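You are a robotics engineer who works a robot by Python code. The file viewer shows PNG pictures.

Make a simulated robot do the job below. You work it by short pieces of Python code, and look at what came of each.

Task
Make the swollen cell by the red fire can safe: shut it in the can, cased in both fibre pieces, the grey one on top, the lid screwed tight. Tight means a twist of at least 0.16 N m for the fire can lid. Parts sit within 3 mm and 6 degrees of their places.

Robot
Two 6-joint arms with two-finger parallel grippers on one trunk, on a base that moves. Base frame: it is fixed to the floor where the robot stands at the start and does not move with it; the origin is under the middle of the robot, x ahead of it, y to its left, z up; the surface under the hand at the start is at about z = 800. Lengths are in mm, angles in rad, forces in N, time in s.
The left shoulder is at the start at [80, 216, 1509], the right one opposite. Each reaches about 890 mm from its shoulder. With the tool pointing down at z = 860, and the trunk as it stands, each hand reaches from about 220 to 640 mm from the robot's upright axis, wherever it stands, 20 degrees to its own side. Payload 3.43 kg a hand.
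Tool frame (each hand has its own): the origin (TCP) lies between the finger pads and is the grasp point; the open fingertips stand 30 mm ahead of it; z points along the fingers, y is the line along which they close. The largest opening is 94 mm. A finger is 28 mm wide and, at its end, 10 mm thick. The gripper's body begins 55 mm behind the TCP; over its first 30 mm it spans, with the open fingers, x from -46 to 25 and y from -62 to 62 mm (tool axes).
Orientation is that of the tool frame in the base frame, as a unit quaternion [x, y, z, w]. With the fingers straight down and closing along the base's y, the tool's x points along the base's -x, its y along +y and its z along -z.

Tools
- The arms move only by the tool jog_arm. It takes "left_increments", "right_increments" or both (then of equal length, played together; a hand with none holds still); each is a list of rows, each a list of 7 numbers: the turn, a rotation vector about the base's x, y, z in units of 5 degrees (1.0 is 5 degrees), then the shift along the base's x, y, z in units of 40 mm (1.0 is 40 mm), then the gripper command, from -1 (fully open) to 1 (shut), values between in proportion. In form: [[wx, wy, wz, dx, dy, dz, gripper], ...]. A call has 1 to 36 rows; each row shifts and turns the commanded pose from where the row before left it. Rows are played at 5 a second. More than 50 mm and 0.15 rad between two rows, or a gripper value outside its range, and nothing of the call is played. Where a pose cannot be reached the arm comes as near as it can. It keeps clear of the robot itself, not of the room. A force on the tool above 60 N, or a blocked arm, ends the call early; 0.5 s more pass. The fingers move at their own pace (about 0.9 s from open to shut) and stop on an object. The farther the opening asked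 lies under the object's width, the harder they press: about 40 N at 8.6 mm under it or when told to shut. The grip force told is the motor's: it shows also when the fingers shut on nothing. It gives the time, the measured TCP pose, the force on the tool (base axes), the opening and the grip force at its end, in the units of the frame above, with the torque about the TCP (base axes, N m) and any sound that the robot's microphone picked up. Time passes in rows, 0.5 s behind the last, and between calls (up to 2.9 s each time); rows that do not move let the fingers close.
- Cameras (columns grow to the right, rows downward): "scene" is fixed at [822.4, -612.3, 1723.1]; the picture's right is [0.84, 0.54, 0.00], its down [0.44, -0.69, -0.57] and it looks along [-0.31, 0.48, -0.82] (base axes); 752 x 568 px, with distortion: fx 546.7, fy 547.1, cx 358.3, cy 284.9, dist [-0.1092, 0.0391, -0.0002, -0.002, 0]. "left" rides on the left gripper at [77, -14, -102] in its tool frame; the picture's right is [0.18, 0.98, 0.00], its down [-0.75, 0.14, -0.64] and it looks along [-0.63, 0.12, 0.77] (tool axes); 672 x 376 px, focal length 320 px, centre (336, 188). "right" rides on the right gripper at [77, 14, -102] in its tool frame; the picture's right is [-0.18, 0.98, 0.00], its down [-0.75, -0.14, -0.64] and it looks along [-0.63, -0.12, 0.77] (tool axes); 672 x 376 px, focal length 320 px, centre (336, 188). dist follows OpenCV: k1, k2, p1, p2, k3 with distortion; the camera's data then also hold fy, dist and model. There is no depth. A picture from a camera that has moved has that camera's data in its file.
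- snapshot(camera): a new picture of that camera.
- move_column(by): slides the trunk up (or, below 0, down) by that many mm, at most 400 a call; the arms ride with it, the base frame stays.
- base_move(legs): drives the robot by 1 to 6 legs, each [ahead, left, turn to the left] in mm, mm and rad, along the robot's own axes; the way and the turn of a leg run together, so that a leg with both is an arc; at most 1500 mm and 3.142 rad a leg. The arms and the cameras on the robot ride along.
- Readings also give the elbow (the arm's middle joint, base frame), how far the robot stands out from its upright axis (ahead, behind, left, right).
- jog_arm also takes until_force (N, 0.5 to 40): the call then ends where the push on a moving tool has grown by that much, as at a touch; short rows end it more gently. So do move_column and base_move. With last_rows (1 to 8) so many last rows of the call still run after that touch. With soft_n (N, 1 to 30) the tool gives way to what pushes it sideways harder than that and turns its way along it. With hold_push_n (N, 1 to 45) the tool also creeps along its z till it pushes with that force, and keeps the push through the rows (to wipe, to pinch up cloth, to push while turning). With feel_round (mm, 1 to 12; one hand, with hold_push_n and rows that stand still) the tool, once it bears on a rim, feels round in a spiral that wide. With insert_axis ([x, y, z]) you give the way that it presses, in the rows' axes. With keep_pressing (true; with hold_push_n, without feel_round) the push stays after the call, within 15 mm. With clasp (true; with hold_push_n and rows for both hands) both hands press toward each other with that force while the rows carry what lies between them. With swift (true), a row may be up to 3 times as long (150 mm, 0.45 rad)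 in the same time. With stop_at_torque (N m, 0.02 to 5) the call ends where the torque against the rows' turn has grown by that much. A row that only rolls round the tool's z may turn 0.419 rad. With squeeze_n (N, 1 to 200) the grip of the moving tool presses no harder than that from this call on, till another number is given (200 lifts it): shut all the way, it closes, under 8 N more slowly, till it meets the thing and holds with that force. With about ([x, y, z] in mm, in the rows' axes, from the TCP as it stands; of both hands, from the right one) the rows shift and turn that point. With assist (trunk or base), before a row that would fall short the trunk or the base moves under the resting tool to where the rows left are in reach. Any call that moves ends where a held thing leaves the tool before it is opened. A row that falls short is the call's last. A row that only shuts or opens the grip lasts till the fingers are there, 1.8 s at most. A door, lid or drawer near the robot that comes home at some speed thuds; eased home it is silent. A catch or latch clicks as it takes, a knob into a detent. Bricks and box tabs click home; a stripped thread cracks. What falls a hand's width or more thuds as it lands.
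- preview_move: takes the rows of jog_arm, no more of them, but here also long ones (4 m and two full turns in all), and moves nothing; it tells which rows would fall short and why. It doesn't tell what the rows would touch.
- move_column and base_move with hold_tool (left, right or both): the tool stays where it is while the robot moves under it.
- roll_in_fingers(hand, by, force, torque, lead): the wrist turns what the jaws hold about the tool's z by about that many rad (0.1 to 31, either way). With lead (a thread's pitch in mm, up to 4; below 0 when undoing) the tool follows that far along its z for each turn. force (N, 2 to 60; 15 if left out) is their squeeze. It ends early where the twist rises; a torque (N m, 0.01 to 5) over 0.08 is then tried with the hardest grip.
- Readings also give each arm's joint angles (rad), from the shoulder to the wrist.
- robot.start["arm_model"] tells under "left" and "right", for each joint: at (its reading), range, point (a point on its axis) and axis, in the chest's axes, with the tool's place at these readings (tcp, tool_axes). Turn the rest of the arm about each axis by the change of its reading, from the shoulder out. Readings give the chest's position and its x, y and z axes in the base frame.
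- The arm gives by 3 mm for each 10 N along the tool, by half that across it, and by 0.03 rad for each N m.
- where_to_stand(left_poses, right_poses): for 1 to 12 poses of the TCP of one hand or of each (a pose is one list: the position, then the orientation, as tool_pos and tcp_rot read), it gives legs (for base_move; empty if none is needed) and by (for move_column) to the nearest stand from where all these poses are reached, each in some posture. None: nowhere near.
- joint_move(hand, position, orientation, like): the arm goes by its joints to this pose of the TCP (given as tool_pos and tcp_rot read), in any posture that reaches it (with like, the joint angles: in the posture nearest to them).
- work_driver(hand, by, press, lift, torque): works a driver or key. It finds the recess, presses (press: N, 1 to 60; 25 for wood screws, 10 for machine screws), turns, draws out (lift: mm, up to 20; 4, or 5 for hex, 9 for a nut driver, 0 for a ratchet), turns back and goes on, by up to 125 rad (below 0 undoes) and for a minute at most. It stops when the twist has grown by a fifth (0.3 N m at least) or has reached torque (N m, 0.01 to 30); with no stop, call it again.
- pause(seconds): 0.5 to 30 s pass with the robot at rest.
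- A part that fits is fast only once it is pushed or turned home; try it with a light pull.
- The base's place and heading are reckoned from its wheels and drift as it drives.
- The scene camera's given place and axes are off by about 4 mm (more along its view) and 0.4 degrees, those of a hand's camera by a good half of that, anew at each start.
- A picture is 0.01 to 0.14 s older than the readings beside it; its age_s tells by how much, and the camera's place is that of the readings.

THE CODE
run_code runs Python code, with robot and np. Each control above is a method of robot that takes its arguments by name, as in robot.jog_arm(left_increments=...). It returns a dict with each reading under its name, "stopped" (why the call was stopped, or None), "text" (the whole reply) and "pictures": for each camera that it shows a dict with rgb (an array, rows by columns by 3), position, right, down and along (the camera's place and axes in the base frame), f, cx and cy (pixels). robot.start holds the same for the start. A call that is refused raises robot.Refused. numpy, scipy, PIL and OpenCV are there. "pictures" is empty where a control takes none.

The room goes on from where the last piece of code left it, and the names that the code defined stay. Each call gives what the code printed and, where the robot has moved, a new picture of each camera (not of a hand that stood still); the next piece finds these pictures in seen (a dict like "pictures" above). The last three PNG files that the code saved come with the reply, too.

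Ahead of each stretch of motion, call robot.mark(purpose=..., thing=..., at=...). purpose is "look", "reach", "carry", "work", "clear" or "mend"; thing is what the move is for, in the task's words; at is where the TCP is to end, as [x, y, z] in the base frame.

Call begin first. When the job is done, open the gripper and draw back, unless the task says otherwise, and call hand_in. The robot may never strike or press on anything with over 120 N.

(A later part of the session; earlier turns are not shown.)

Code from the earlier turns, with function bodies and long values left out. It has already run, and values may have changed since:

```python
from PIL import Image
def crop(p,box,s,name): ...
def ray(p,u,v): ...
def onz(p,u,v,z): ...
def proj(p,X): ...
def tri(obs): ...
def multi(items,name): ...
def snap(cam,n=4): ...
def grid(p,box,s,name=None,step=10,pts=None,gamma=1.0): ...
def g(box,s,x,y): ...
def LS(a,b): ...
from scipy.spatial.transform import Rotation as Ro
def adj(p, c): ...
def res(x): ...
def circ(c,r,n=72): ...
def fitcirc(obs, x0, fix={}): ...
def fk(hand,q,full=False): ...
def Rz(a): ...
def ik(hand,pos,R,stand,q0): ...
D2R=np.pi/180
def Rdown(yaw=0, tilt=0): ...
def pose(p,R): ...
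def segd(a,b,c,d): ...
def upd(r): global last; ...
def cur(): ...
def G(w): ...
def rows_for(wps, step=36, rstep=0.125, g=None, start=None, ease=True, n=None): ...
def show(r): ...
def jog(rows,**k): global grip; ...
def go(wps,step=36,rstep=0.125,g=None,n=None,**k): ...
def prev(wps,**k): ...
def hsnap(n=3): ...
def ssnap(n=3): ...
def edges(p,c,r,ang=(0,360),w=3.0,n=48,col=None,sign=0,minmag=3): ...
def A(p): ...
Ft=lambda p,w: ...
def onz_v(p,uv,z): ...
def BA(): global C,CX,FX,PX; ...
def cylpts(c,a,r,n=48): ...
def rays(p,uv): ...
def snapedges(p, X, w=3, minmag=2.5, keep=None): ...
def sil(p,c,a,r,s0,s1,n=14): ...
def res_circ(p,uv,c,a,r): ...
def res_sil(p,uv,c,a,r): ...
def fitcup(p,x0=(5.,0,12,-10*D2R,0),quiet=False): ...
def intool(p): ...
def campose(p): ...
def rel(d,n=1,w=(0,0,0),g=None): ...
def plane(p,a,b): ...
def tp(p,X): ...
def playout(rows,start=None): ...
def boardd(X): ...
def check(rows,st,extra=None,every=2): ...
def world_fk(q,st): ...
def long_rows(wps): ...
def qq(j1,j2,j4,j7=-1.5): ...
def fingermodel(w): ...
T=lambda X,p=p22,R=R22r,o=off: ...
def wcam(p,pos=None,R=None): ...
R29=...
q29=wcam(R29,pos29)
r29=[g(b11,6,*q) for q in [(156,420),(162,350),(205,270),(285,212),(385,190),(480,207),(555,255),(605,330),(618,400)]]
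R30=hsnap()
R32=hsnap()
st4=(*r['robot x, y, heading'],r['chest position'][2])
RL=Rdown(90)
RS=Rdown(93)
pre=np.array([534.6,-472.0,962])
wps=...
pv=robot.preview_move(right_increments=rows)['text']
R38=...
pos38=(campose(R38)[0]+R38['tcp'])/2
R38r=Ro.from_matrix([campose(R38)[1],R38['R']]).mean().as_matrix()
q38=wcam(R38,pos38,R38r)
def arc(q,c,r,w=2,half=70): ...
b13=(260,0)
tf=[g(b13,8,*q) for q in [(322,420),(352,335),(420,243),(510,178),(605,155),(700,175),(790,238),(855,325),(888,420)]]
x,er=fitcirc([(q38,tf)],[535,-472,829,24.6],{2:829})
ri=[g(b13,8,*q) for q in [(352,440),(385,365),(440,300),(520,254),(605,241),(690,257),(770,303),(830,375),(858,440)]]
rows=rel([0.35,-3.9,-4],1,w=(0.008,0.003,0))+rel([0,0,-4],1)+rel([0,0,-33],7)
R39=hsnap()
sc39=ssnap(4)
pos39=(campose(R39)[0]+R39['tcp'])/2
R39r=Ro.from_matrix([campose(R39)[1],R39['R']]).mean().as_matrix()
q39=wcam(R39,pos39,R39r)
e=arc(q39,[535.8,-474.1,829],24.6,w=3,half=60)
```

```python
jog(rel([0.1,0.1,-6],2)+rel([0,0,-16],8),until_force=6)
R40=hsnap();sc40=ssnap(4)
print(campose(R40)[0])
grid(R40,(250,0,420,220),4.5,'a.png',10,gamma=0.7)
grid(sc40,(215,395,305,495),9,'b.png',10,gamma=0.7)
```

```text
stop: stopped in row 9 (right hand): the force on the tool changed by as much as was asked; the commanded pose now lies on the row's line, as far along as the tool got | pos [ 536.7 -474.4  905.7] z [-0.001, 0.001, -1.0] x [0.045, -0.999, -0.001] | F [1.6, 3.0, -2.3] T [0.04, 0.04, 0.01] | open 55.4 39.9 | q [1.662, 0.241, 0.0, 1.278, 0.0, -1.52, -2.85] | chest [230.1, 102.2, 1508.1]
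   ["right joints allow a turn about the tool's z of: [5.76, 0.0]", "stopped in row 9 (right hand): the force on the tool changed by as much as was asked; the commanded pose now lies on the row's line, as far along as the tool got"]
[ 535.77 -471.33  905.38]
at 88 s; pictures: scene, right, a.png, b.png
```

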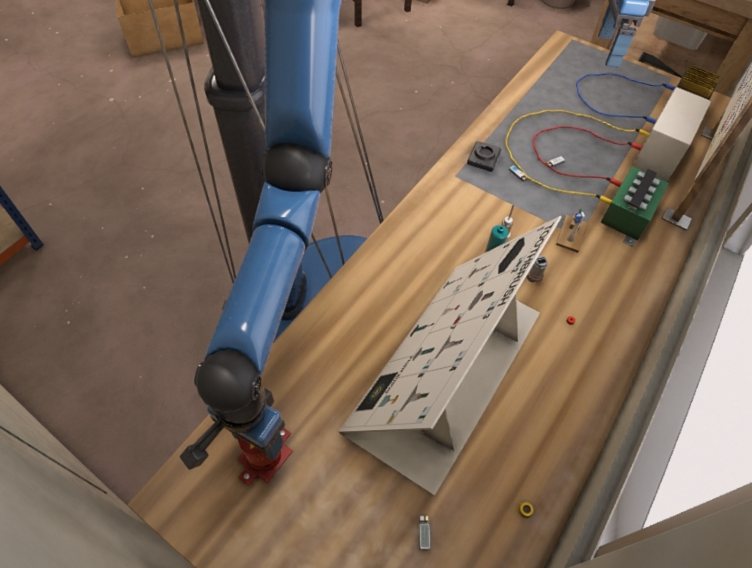

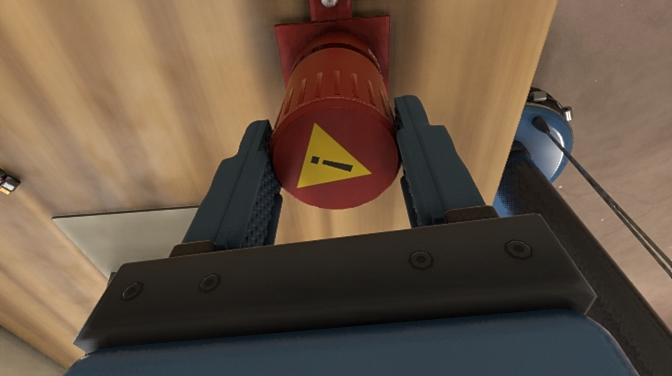

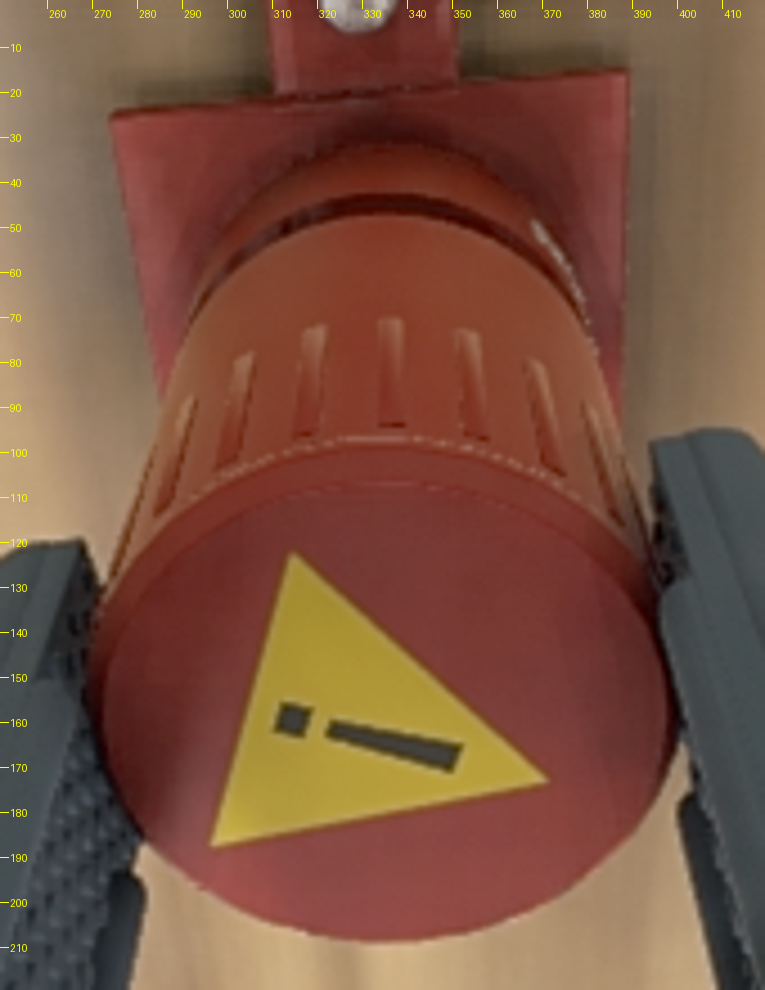

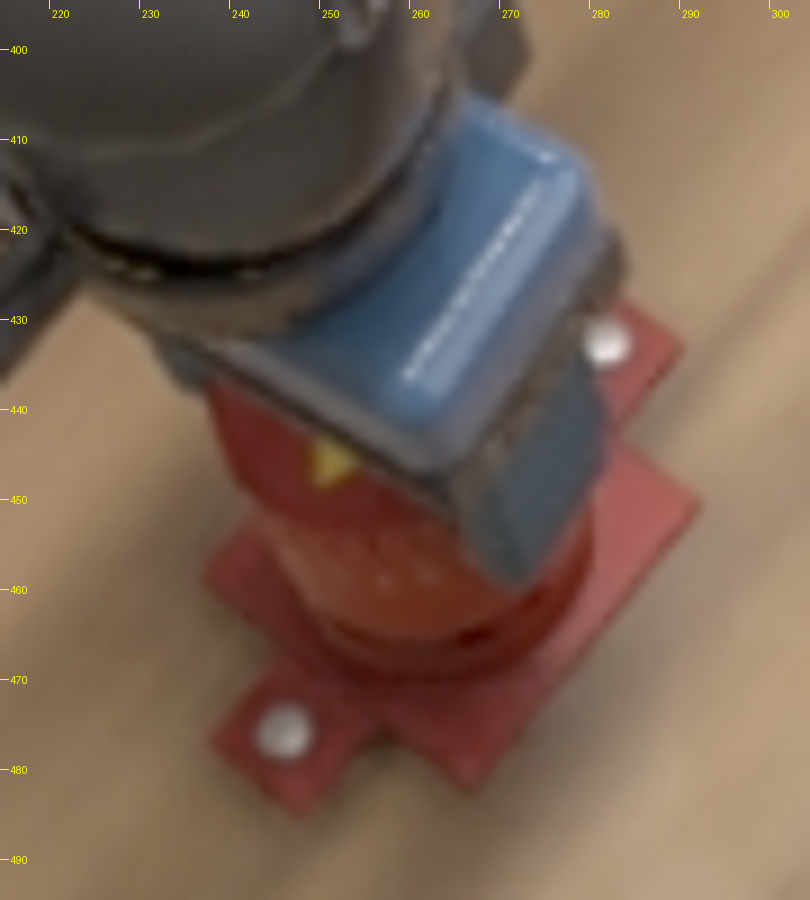

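```python
robot.mark(purpose='work',thing='fire can lid',at=[536,-473.5,902])
rows=rel([0.2,0.4,0],1,w=(0,0,-0.08))+rel([0,0,0],18,w=(0,0,-3.6))
print(robot.preview_move(right_increments=rows)['text'])
r=jog(rows,hold_push_n=6,stop_at_torque=0.12)
print(r['text'])
R41=hsnap();sc41=ssnap(3)
print(campose(R41)[0])
grid(R41,(250,0,420,220),4.5,'a.png',10,gamma=0.7)
```

```text
every row is in reach
stop: None | pos [ 536.1 -472.5  903.8] z [0.0, -0.004, -1.0] x [0.465, 0.885, -0.004] | F [-0.1, 4.3, 3.1] T [0.0, -0.02, 0.03] | open 55.4 39.8 | q [1.66, 0.236, 0.0, 1.276, -0.002, -1.51, 0.824] | chest [229.9, 102.3, 1508.2]
   ["right joints allow a turn about the tool's z of: [2.094, -3.84]"]
clock: 92.3
left_tool_pos: [715.1, 514.4, 1117.6]
left_tcp_rot: [-0.212, 0.977, 0.0, 0.0]
left_ft_force: [-0.1, -0.3, -0.6]
left_ft_torque: [0.0, -0.01, 0.0]
left_opening: 94.1
left_finger_force: 0.0
left_joint angles: [-0.079, 0.586, 0.0, 1.41, 0.0, -1.998, 0.079]
left_elbow: [430.9, 409.6, 1227.4]
right_tool_pos: [536.1, -472.5, 903.8]
right_tcp_rot: [0.856, 0.517, -0.001, 0.002]
right_ft_force: [-0.1, 4.3, 3.1]
right_ft_torque: [0.0, -0.02, 0.03]
right_opening: 55.4
right_finger_force: 39.8
right_joint angles: [1.66, 0.236, 0.0, 1.276, -0.002, -1.51, 0.824]
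right_elbow: [429.3, -176.5, 1163.4]
right joints allow a turn about the tool's z of: [2.094, -3.84]
trunk travel left (down, up): [-839.0, 1.0]
robot x, y, heading: [228.8, 101.6, 0.423]
stands out: [661.0, 408.0, 368.0, 703.0]
chest position: [229.9, 102.3, 1508.2]
chest axes: [[0.9097, 0.4154, -0.0004], [-0.4154, 0.9097, -0.0005], [0.0002, 0.0006, 1.0]]
[ 535.99 -471.58  903.12]
at 92 s; pictures: scene, right, a.png
```

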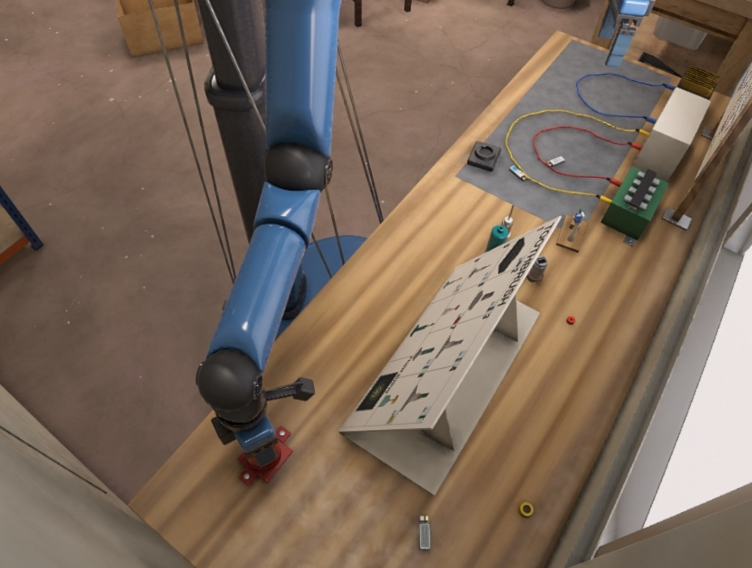

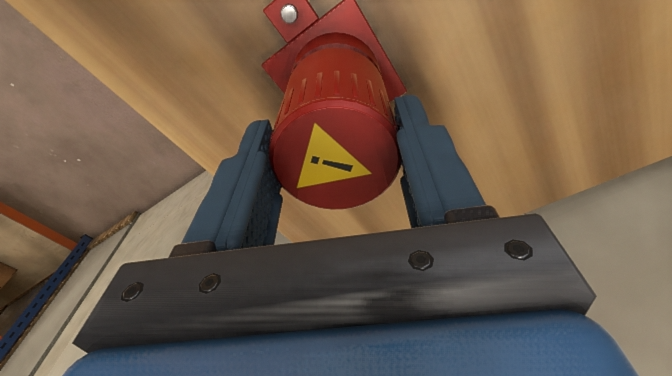

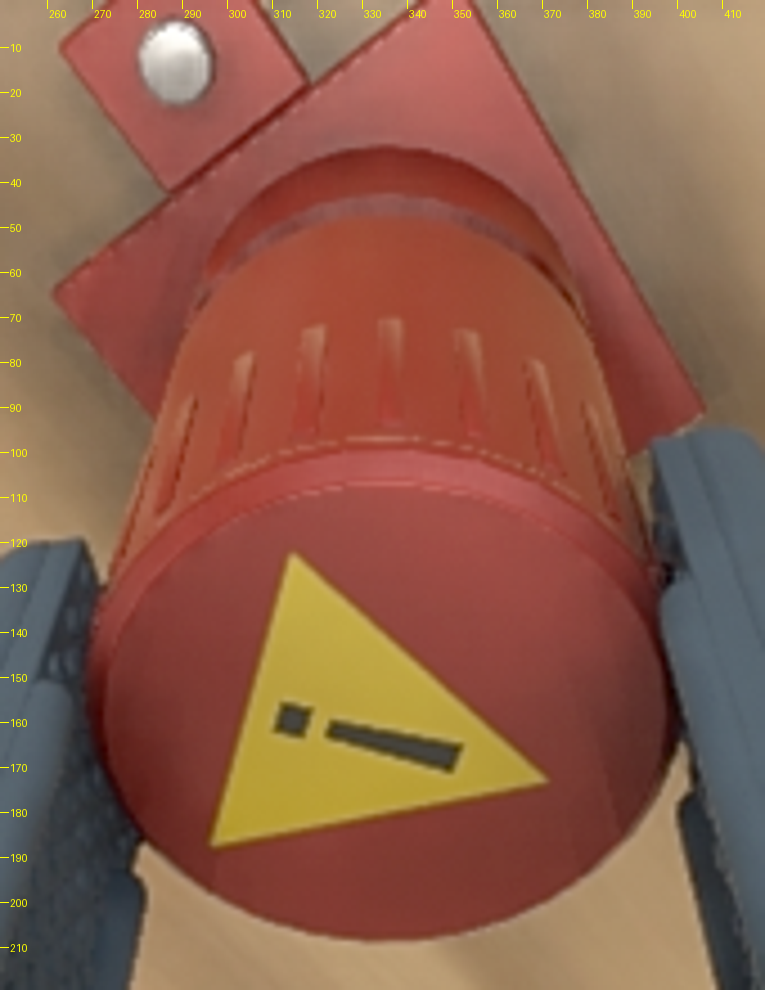

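```python
rows=rel([0,0.7,0],1,w=(0,0,-0.08))+rel([0,0,0],22,w=(0,0,-1.94))
print(robot.preview_move(right_increments=rows)['text'])
r=jog(rows,hold_push_n=6,stop_at_torque=0.18)
R42=hsnap();sc42=ssnap(3)
print(campose(R42)[0])
grid(R42,(250,0,420,220),4.5,'a.png',10,gamma=0.7)
```

```text
every row is in reach
stop: None | pos [ 535.7 -473.4  902.3] z [-0.004, 0.002, -1.0] x [0.593, -0.805, -0.004] | F [2.3, 2.4, 3.4] T [0.04, 0.01, 0.05] | open 55.4 39.1 | q [1.662, 0.243, 0.0, 1.265, -0.002, -1.511, 2.847] | chest [230.1, 102.2, 1508.2]
   ["right joints allow a turn about the tool's z of: [0.175, -5.76]"]
[ 535.67 -472.96  903.02]
at 97 s; pictures: scene, right, a.png
```

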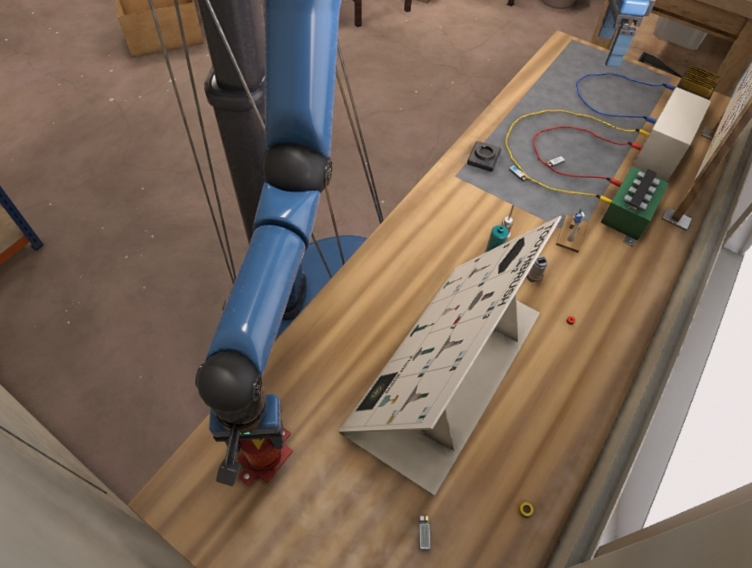

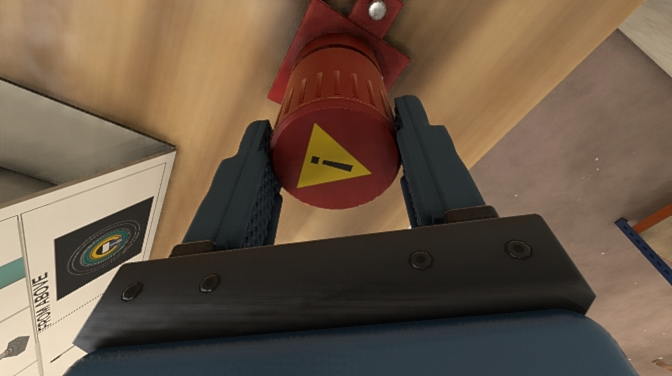

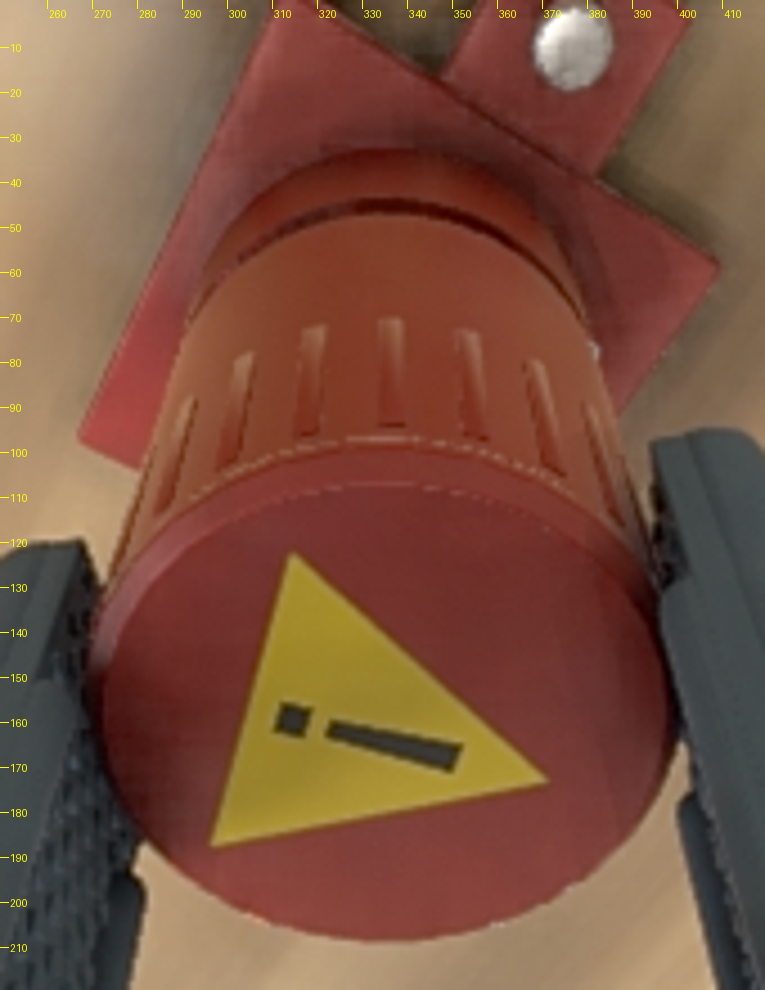

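```python
robot.mark(purpose='work',thing='fire can lid',at=[536,-473,901])
rows=rel([0,0,0],1,g=G(68))+rel([0,0,0],1,w=(0,0,0.2),g=G(68))+rel([0,0,0],9,w=(0,0,3.6),g=G(68))+rel([0,0,0],1,w=(0,0,0.2),g=G(68))
jog(rows)
R43=hsnap()
qt=intool(R43)
Xt=circ([0,0,8.5],27.9,90);et=snapedges(qt,Xt,w=4,keep=Xt[:,0]<5)
print(len(et),fitcirc([(qt,et)],[0,0,8.5,27.9],{3:27.9}))
grid(R43,(250,0,420,220),4.5,'a.png',10,gamma=0.7,pts=[(et,(0,255,0))])
```

```text
stop: None | pos [ 535.5 -472.9  899.5] z [-0.0, -0.002, -1.0] x [-0.997, 0.078, -0.0] | F [0.2, 0.4, -0.9] T [0.02, 0.03, -0.05] | open 67.6 0.0 | q [1.662, 0.241, 0.0, 1.258, 0.002, -1.499, -1.155] | chest [229.5, 100.7, 1507.9]
   ["right joints allow a turn about the tool's z of: [4.014, -1.745]"]
50 (array([-0.11,  0.59,  7.69, 27.9 ]), 0.271088446200167)
at 101 s; pictures: scene, right, a.png
```

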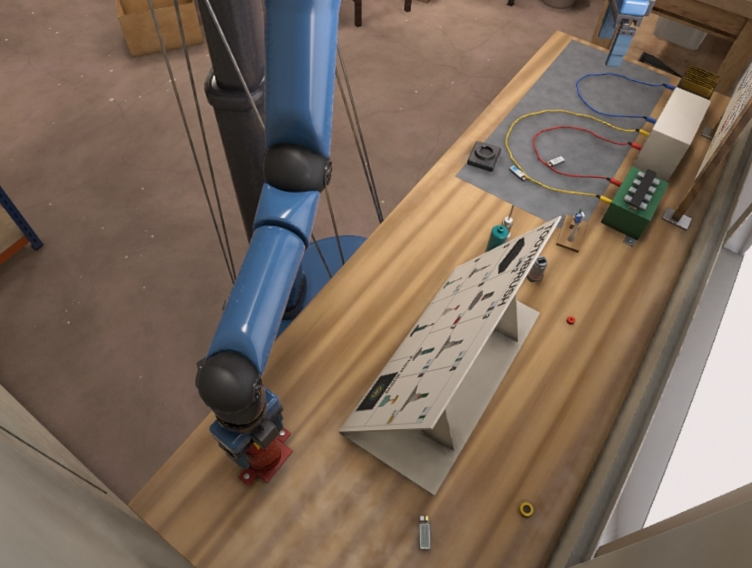

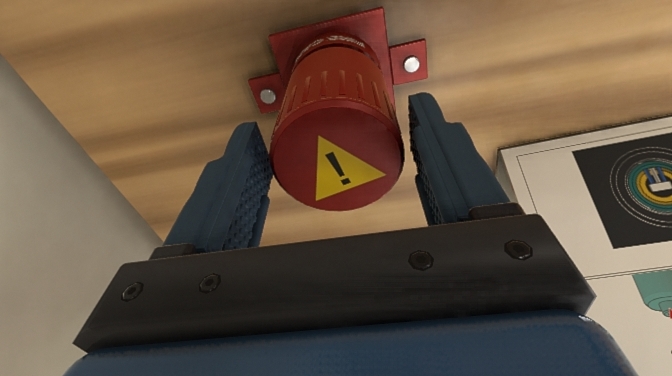

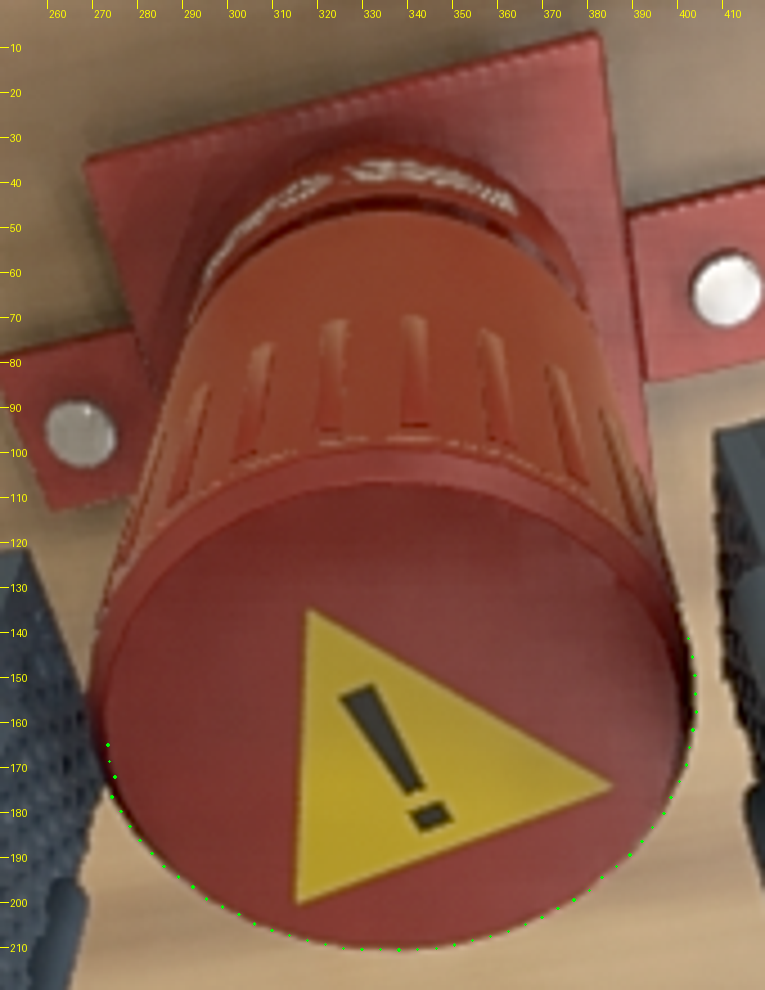

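```python
jog(rel([0.1,0.7,0],1,g=1.0)+rel([0,0,0],4,g=1.0),squeeze_n=30)
r=jog(rel([0,0,0],36,w=(0,0,-3.6)),hold_push_n=5,stop_at_torque=0.17)
R44=hsnap();sc44=ssnap(3)
print(campose(R44)[0])
grid(R44,(250,0,420,220),4.5,'a.png',10,gamma=0.7)
```

```text
stop: None | pos [ 535.4 -472.9  899.6] z [-0.0, -0.002, -1.0] x [-0.997, 0.076, -0.0] | F [-1.3, 0.0, 0.1] T [0.01, 0.02, 0.02] | open 55.3 27.4 | q [1.663, 0.237, 0.0, 1.264, 0.0, -1.501, -1.157] | chest [229.5, 100.4, 1507.9]
   ["right joints allow a turn about the tool's z of: [4.014, -1.745]"]
stop: None | pos [ 536.9 -473.1  897.6] z [-0.005, 0.004, -1.0] x [0.857, -0.514, -0.006] | F [0.1, -0.2, 5.3] T [0.12, 0.07, 0.02] | open 55.3 27.4 | q [1.658, 0.248, 0.0, 1.243, -0.002, -1.496, 2.45] | chest [228.9, 102.2, 1507.0]
   ["right joints allow a turn about the tool's z of: [0.524, -5.411]"]
[ 536.72 -474.76  898.44]
at 110 s; pictures: scene, right, a.png
```

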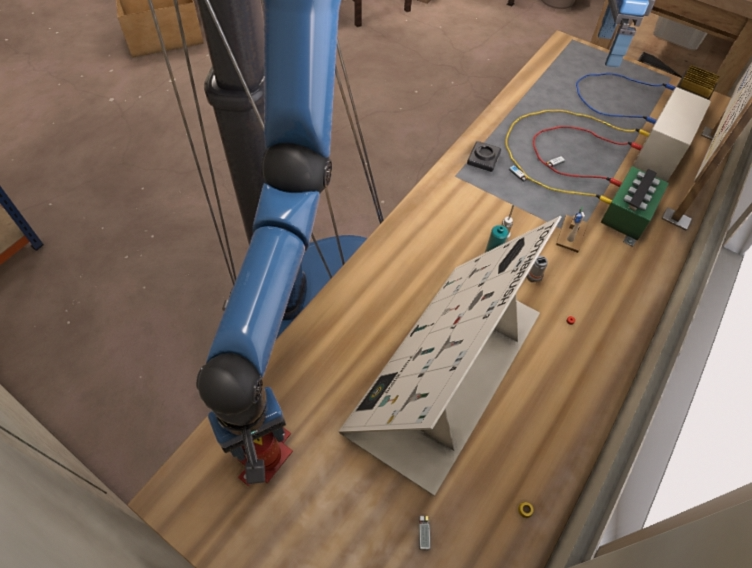

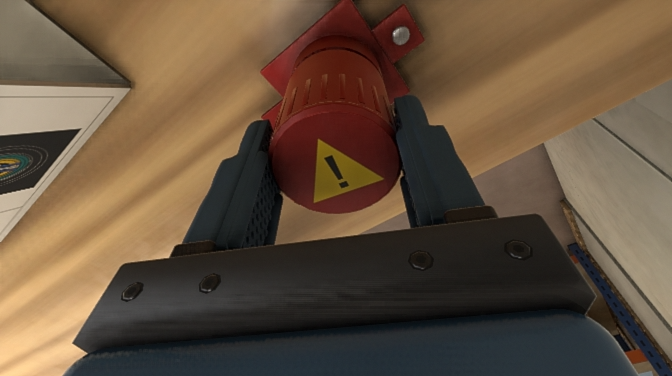

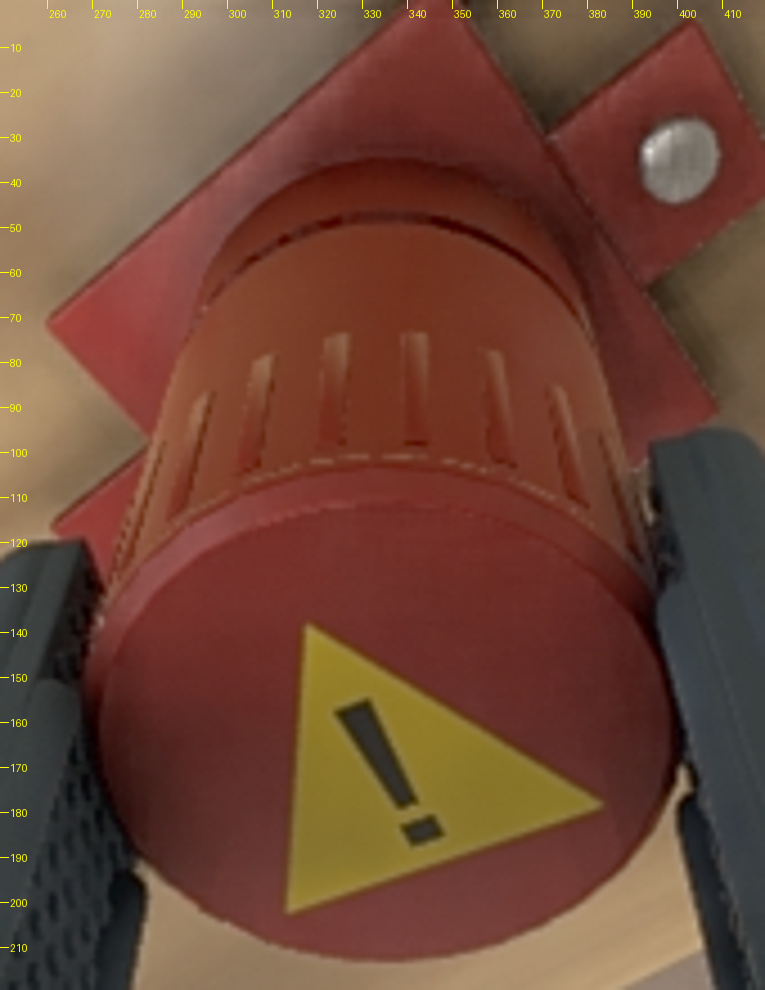

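```python
r=jog(rel([0,0,0],5,w=(0,0,-0.44)),hold_push_n=5,stop_at_torque=0.17)
```

```text
stop: None | pos [ 536.7 -473.3  897.4] z [-0.002, 0.005, -1.0] x [0.558, -0.83, -0.005] | F [-0.2, 1.0, 3.5] T [0.06, 0.02, -0.02] | open 55.3 26.8 | q [1.662, 0.246, 0.0, 1.246, 0.0, -1.497, 2.889] | chest [229.4, 100.8, 1507.6]
   ["right joints allow a turn about the tool's z of: [0.0, -5.76]"]
at 112 s; pictures: scene, right
```

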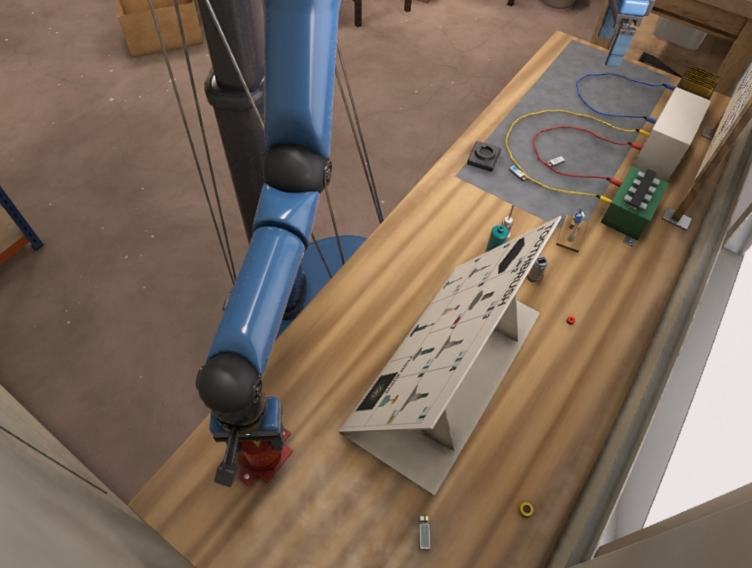

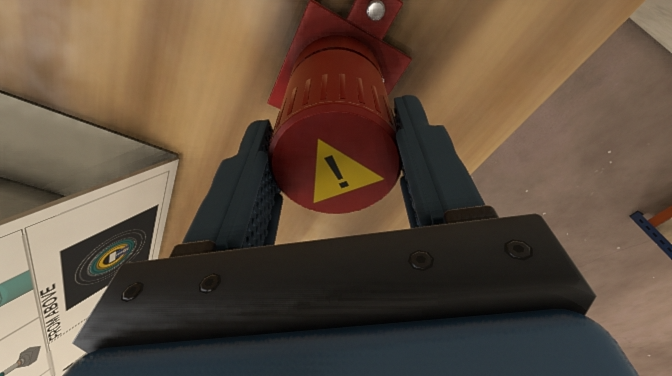

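```python
R45=hsnap(4);sc45=ssnap(4)
a1=grid(R42,(275,15,395,85),6,gamma=.6);b1=grid(R45,(275,15,395,85),6,gamma=.6)
o=Image.new('RGB',(1440,420));o.paste(a1,(0,0));o.paste(b1,(720,0));o.save('a.png')
ims=[grid(s_,(235,435,295,485),8,gamma=.6) for s_ in (sc40,sc42,sc45)]
o=Image.new('RGB',(1440,400));[o.paste(i,(480*k,0)) for k,i in enumerate(ims)];o.save('b.png')
for p in (R40,R42,R45):
    qt=intool(p);Xt=circ([0,0,7.5],27.9,90);et=snapedges(qt,Xt,w=4,keep=Xt[:,0]<-12)
    x,e=fitcirc([(qt,et)],[0,0,8,27.9],{3:27.9,0:0.2});print(x,e,(p['tcp'][2]+campose(p)[0][2])/2-x[2])
```

```text
[ 0.2  -0.01  8.82 27.9 ] 0.4579399021556756 896.7253900201453
[ 0.2  -0.02  8.81 27.9 ] 0.4190897881578711 893.8482625544456
[ 0.2  -0.12  5.81 27.9 ] 0.19607743212066012 892.5504788582865
at 112 s; pictures: a.png, b.png
```

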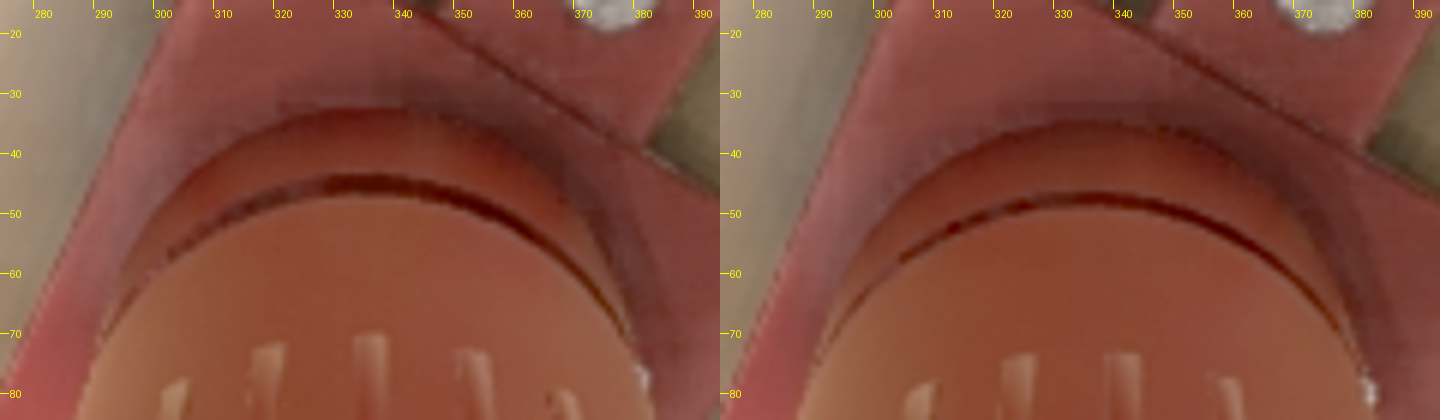

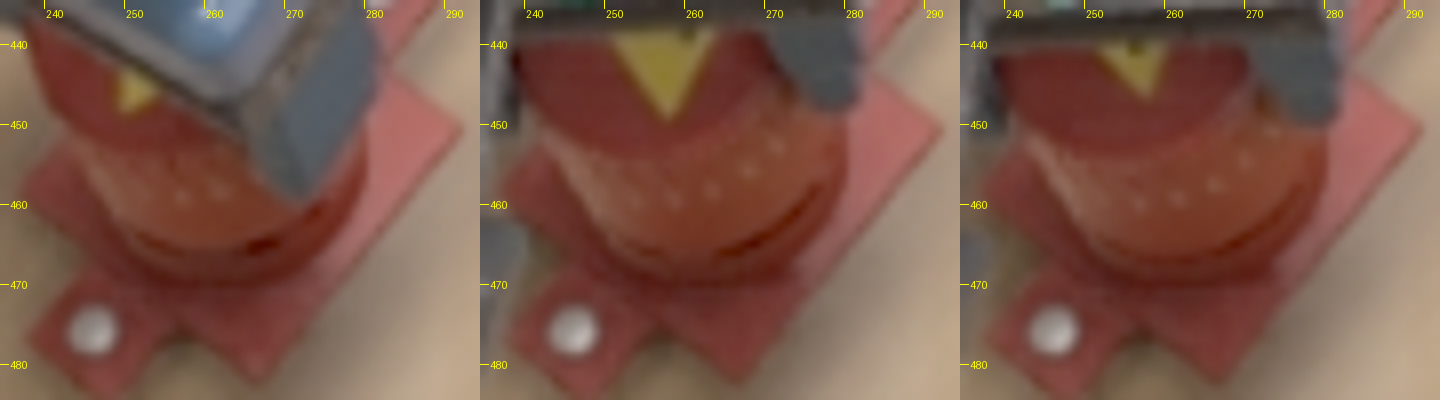

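```python
robot.mark(purpose='work',thing='fire can lid',at=[536,-473,896])
rows=rel([0,0,0],1,g=G(68))+rel([0,0.3,1.2],1,w=(0,0,0.14),g=G(68))+rel([0,0,0],9,w=(0,0,3.6),g=G(68))+rel([0,0,0],1,w=(0,0,0.2),g=G(68))+rel([0,0,0],2,g=1.0)
jog(rows,squeeze_n=30)
r=jog(rel([0,0,0],36,w=(0,0,-3.9)),hold_push_n=5,stop_at_torque=0.17)
R46=hsnap();sc46=ssnap(3)
print(campose(R46)[0])
grid(R46,(250,0,420,220),4.5,'a.png',10,gamma=0.7)
```

```text
stop: None | pos [ 535.  -473.6  896.1] z [0.004, -0.002, -1.0] x [-0.984, 0.177, -0.004] | F [-1.0, 0.2, -0.5] T [0.05, 0.0, 0.01] | open 55.0 27.5 | q [1.662, 0.237, 0.0, 1.253, 0.002, -1.487, -1.056] | chest [229.6, 100.3, 1507.6]
   ["right joints allow a turn about the tool's z of: [4.014, -1.92]"]
stop: None | pos [ 536.7 -473.9  894.8] z [0.0, 0.004, -1.0] x [0.593, -0.805, -0.004] | F [-0.8, 1.7, 5.3] T [0.03, -0.04, 0.03] | open 55.0 27.5 | q [1.662, 0.246, 0.0, 1.232, 0.002, -1.484, 2.847] | chest [229.2, 101.3, 1507.6]
   ["right joints allow a turn about the tool's z of: [0.175, -5.76]"]
[ 535.86 -472.38  893.67]
at 124 s; pictures: scene, right, a.png
```

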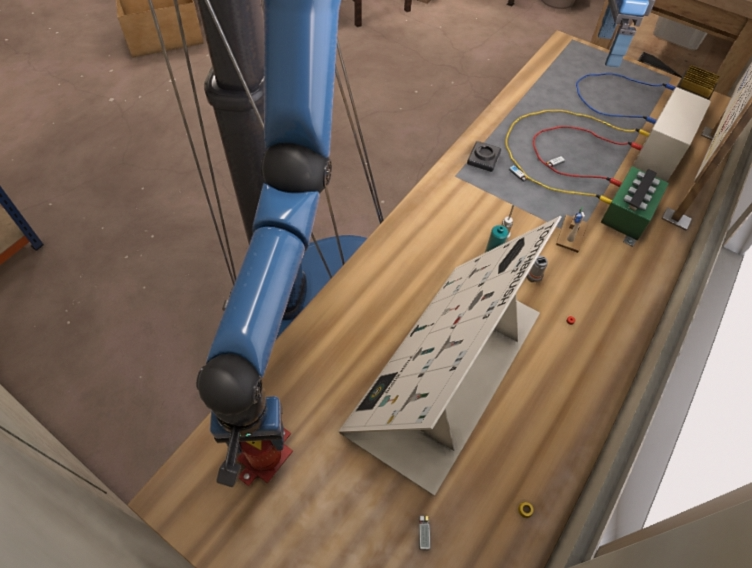

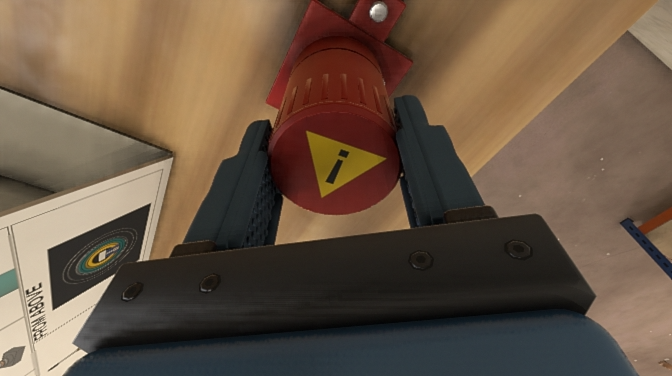

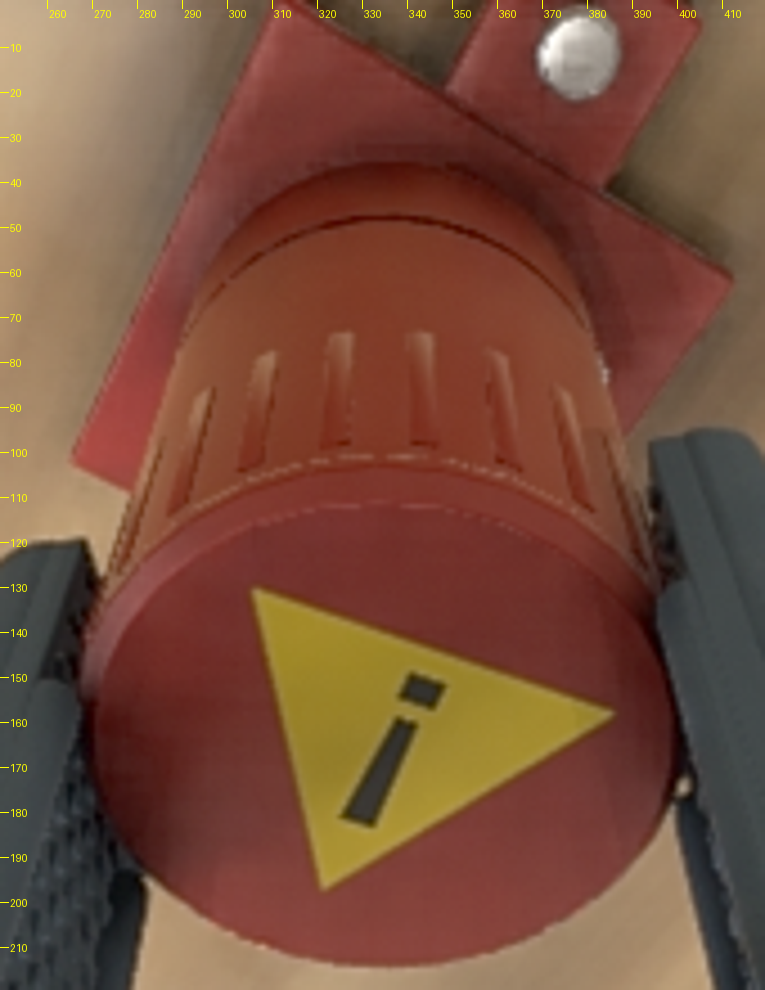

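```python
robot.mark(purpose='work',thing='fire can lid',at=[536,-473,894])
rows=rel([0,0,0],1,g=G(68))+rel([0,0.3,1.5],1,w=(0,0,0.2),g=G(68))+rel([0,0,0],9,w=(0,0,3.6),g=G(68))+rel([0,0,0],1,w=(0,0,0.2),g=G(68))+rel([0,0,0],2,g=1.0)
jog(rows,squeeze_n=30)
r=jog(rel([0,0,0],36,w=(0,0,-3.7)),hold_push_n=5,stop_at_torque=0.17)
R47=hsnap();sc47=ssnap(3)
print(campose(R47)[0])
grid(R47,(250,0,420,220),4.5,'a.png',10,gamma=0.7)
```

```text
stop: None | pos [ 535.3 -472.6  893.4] z [0.004, -0.002, -1.0] x [-0.996, 0.084, -0.004] | F [-1.6, -1.9, 1.0] T [-0.06, 0.05, -0.03] | open 55.2 27.9 | q [1.662, 0.239, 0.0, 1.241, 0.002, -1.477, -1.152] | chest [228.9, 100.4, 1507.6]
   ["right joints allow a turn about the tool's z of: [4.014, -1.745]"]
stop: None | pos [ 535.4 -473.5  892.7] z [-0.001, 0.003, -1.0] x [0.8, -0.599, -0.003] | F [0.7, -1.1, 4.6] T [0.07, 0.04, 0.02] | open 55.2 27.5 | q [1.662, 0.248, 0.0, 1.222, 0.0, -1.477, 2.55] | chest [229.3, 100.9, 1507.6]
   ["right joints allow a turn about the tool's z of: [0.349, -5.411]"]
[ 536.15 -472.89  891.65]
at 136 s; pictures: scene, right, a.png
```

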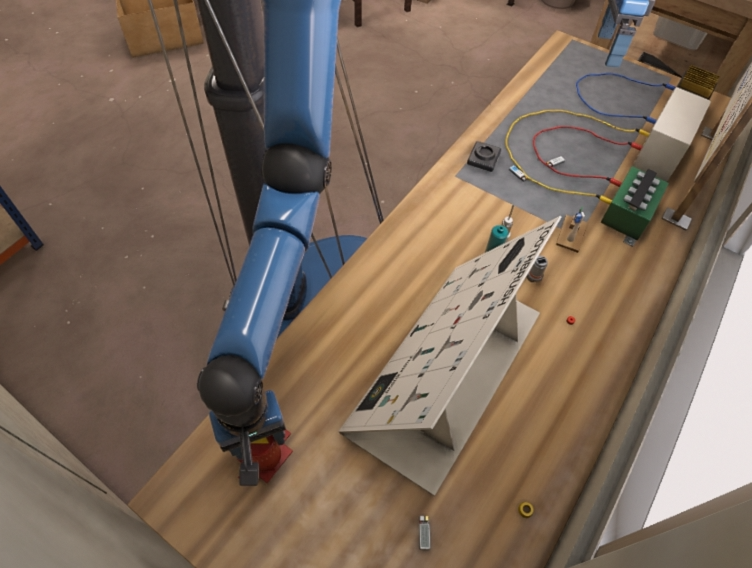

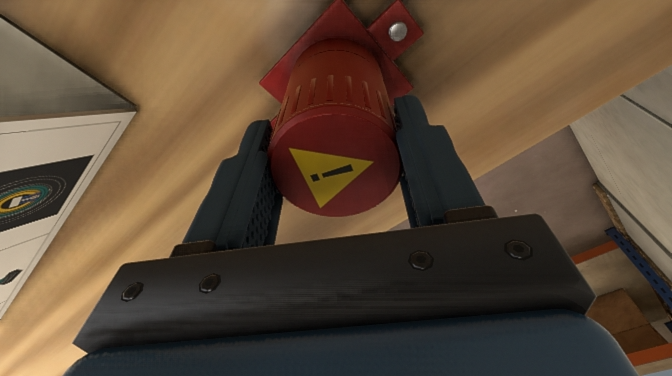

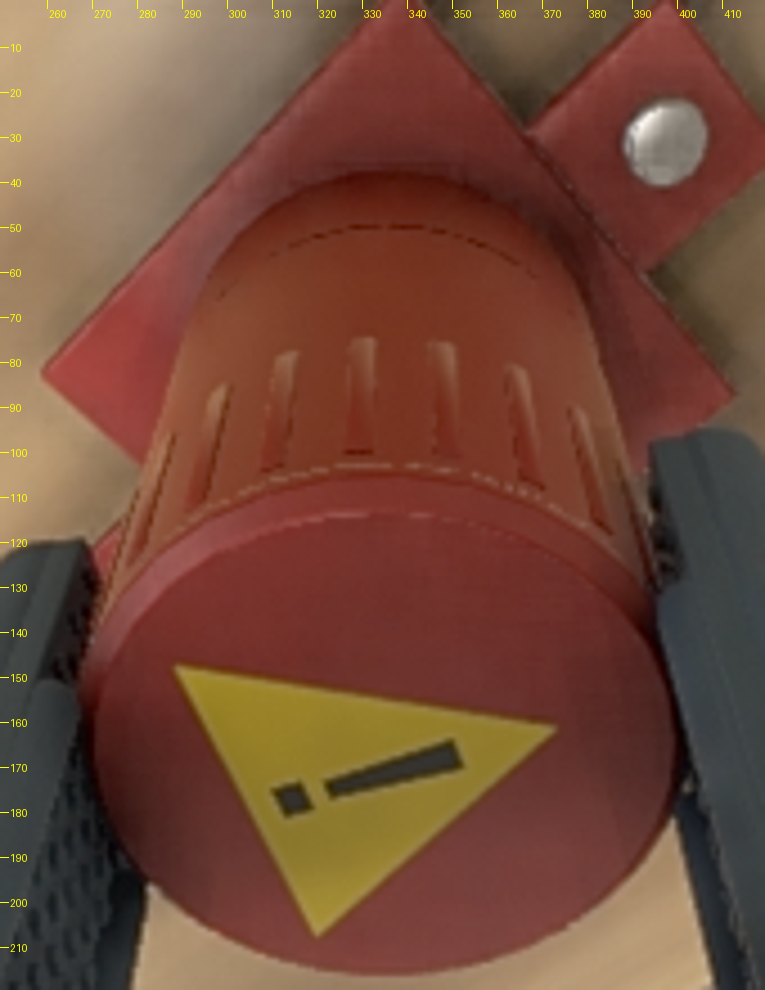

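```python
robot.mark(purpose='work',thing='fire can lid',at=[536,-473,892])
rows=rel([0,0,0],1,g=G(68))+rel([0,0.1,1.8],1,w=(0,0,0.2),g=G(68))+rel([0,0,0],5,w=(0,0,2.0),g=G(68))+rel([0,0,0],1,w=(0,0,0.2),g=G(68))+rel([0,0,0],2,g=1.0)
jog(rows,squeeze_n=30)
r=jog(rel([0,0,0],36,w=(0,0,-2.6)),hold_push_n=5,stop_at_torque=0.2)
R48=hsnap();sc48=ssnap(3)
print(r['text'])
grid(R48,(250,0,420,220),4.5,'a.png',10,gamma=0.7)
```

```text
stop: None | pos [ 537.2 -472.6  892.1] z [0.002, -0.007, -1.0] x [-0.191, 0.981, -0.007] | F [0.3, -1.1, 2.8] T [0.07, -0.03, 0.0] | open 55.5 28.0 | q [1.66, 0.237, 0.0, 1.237, -0.002, -1.47, 0.147] | chest [229.3, 100.9, 1507.7]
   ["right joints allow a turn about the tool's z of: [2.793, -3.142]"]
stop: stopped in row 18 (right hand): the torque grew by the amount asked; the commanded pose is now the measured one | pos [ 535.7 -473.2  892.4] z [-0.005, -0.003, -1.0] x [0.881, 0.473, -0.006] | F [-0.6, -0.6, 0.9] T [-0.03, -0.01, -0.23] | open 55.5 28.2 | q [1.656, 0.243, 0.0, 1.229, -0.007, -1.471, 1.421] | chest [229.5, 100.6, 1507.5]
   ["right joints allow a turn about the tool's z of: [1.571, -4.363]", 'stopped in row 18 (right hand): the torque grew by the amount asked; the commanded pose is now the measured one']
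clock: 144.9
left_tool_pos: [715.8, 514.4, 1118.2]
left_tcp_rot: [-0.212, 0.977, 0.0, 0.0]
left_ft_force: [0.2, 0.2, 0.0]
left_ft_torque: [0.02, 0.01, -0.02]
left_opening: 94.1
left_finger_force: 0.1
left_joint angles: [-0.079, 0.586, 0.0, 1.41, 0.0, -1.998, 0.079]
left_elbow: [430.9, 409.6, 1227.4]
right_tool_pos: [535.7, -473.2, 892.4]
right_tcp_rot: [0.97, 0.244, -0.003, 0.001]
right_ft_force: [-0.6, -0.6, 0.9]
right_ft_torque: [-0.03, -0.01, -0.23]
right_opening: 55.5
right_finger_force: 28.2
right_joint angles: [1.656, 0.243, 0.0, 1.229, -0.007, -1.471, 1.421]
right_elbow: [433.6, -178.8, 1164.5]
right joints allow a turn about the tool's z of: [1.571, -4.363]
trunk travel left (down, up): [-839.0, 1.0]
robot x, y, heading: [228.8, 101.6, 0.423]
stands out: [660.0, 408.0, 368.0, 699.0]
chest position: [229.5, 100.6, 1507.5]
chest axes: [[0.9097, 0.4153, -0.0001], [-0.4153, 0.9097, 0.0001], [0.0001, 0.0, 1.0]]
stopped in row 18 (right hand): the torque grew by the amount asked; the commanded pose is now the measured one
at 145 s; pictures: scene, right, a.png
```

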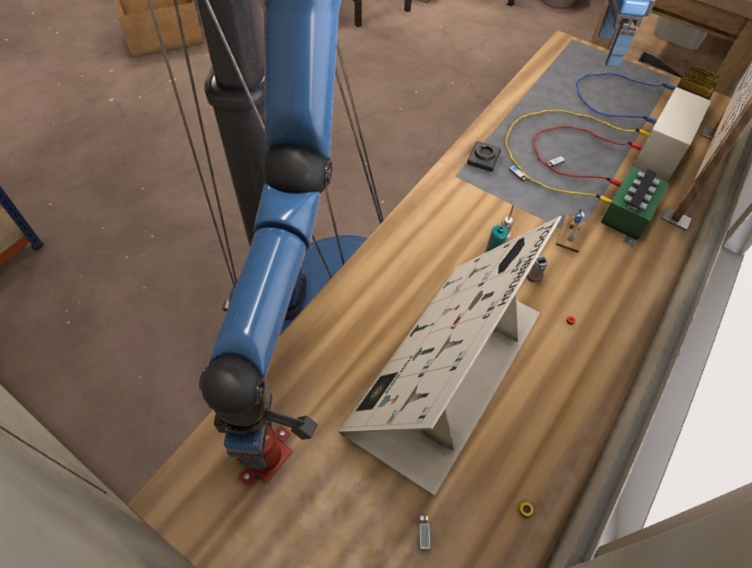

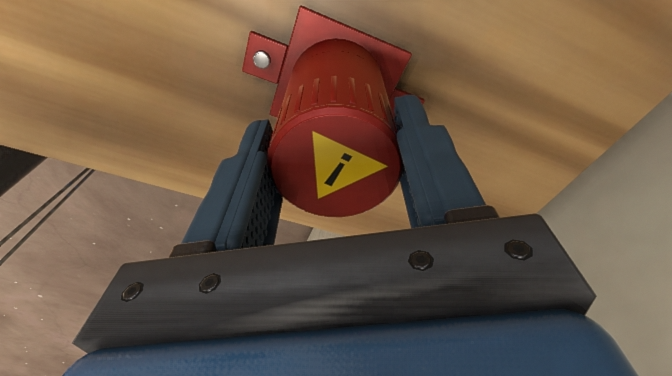

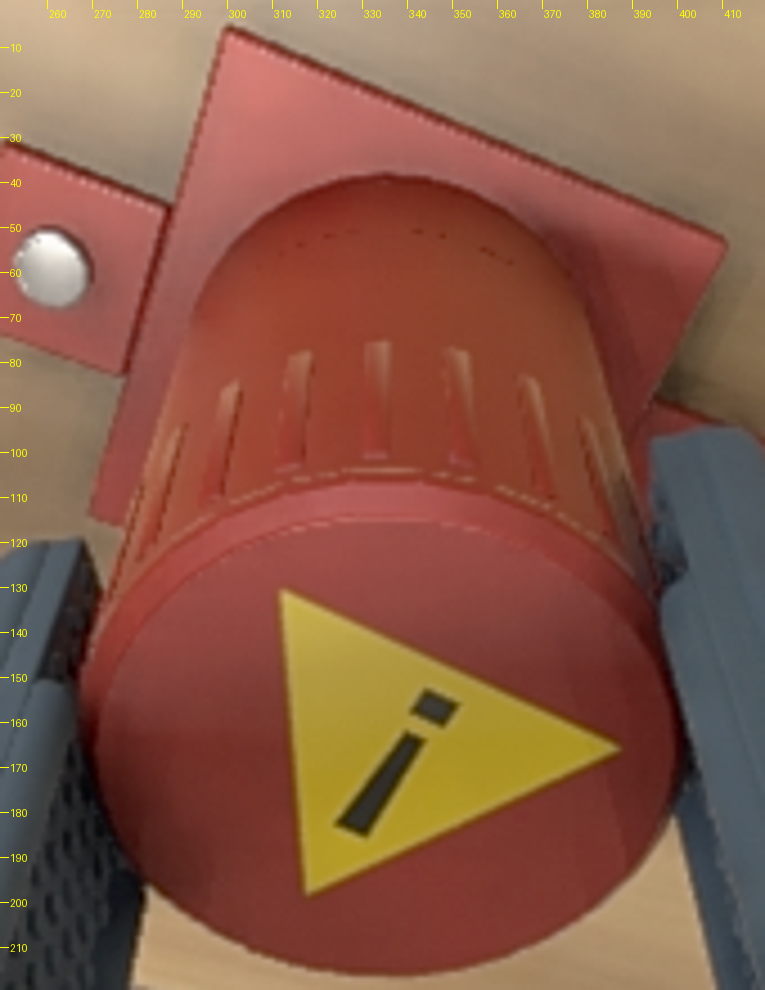

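```python
r=jog(rel([0,0,0],2,w=(0,0,-0.016))+rel([0,0,0],3))
print([l for l in r['text'].split('\n') if 'mean' in l or 'sound' in l])
```

```text
stop: None | pos [ 535.7 -473.2  892.4] z [-0.007, -0.004, -1.0] x [0.881, 0.473, -0.008] | F [-1.9, 1.7, 0.2] T [-0.01, -0.02, 0.21] | open 55.5 27.9 | q [1.656, 0.244, 0.0, 1.225, -0.007, -1.471, 1.422] | chest [229.1, 101.1, 1507.6]
   ["right joints allow a turn about the tool's z of: [1.571, -4.363]"]
['left_mean force: [-0.19, -0.32, -0.16]', 'right_mean force: [-2.19, 1.72, 0.28]']
at 146 s; pictures: scene
```

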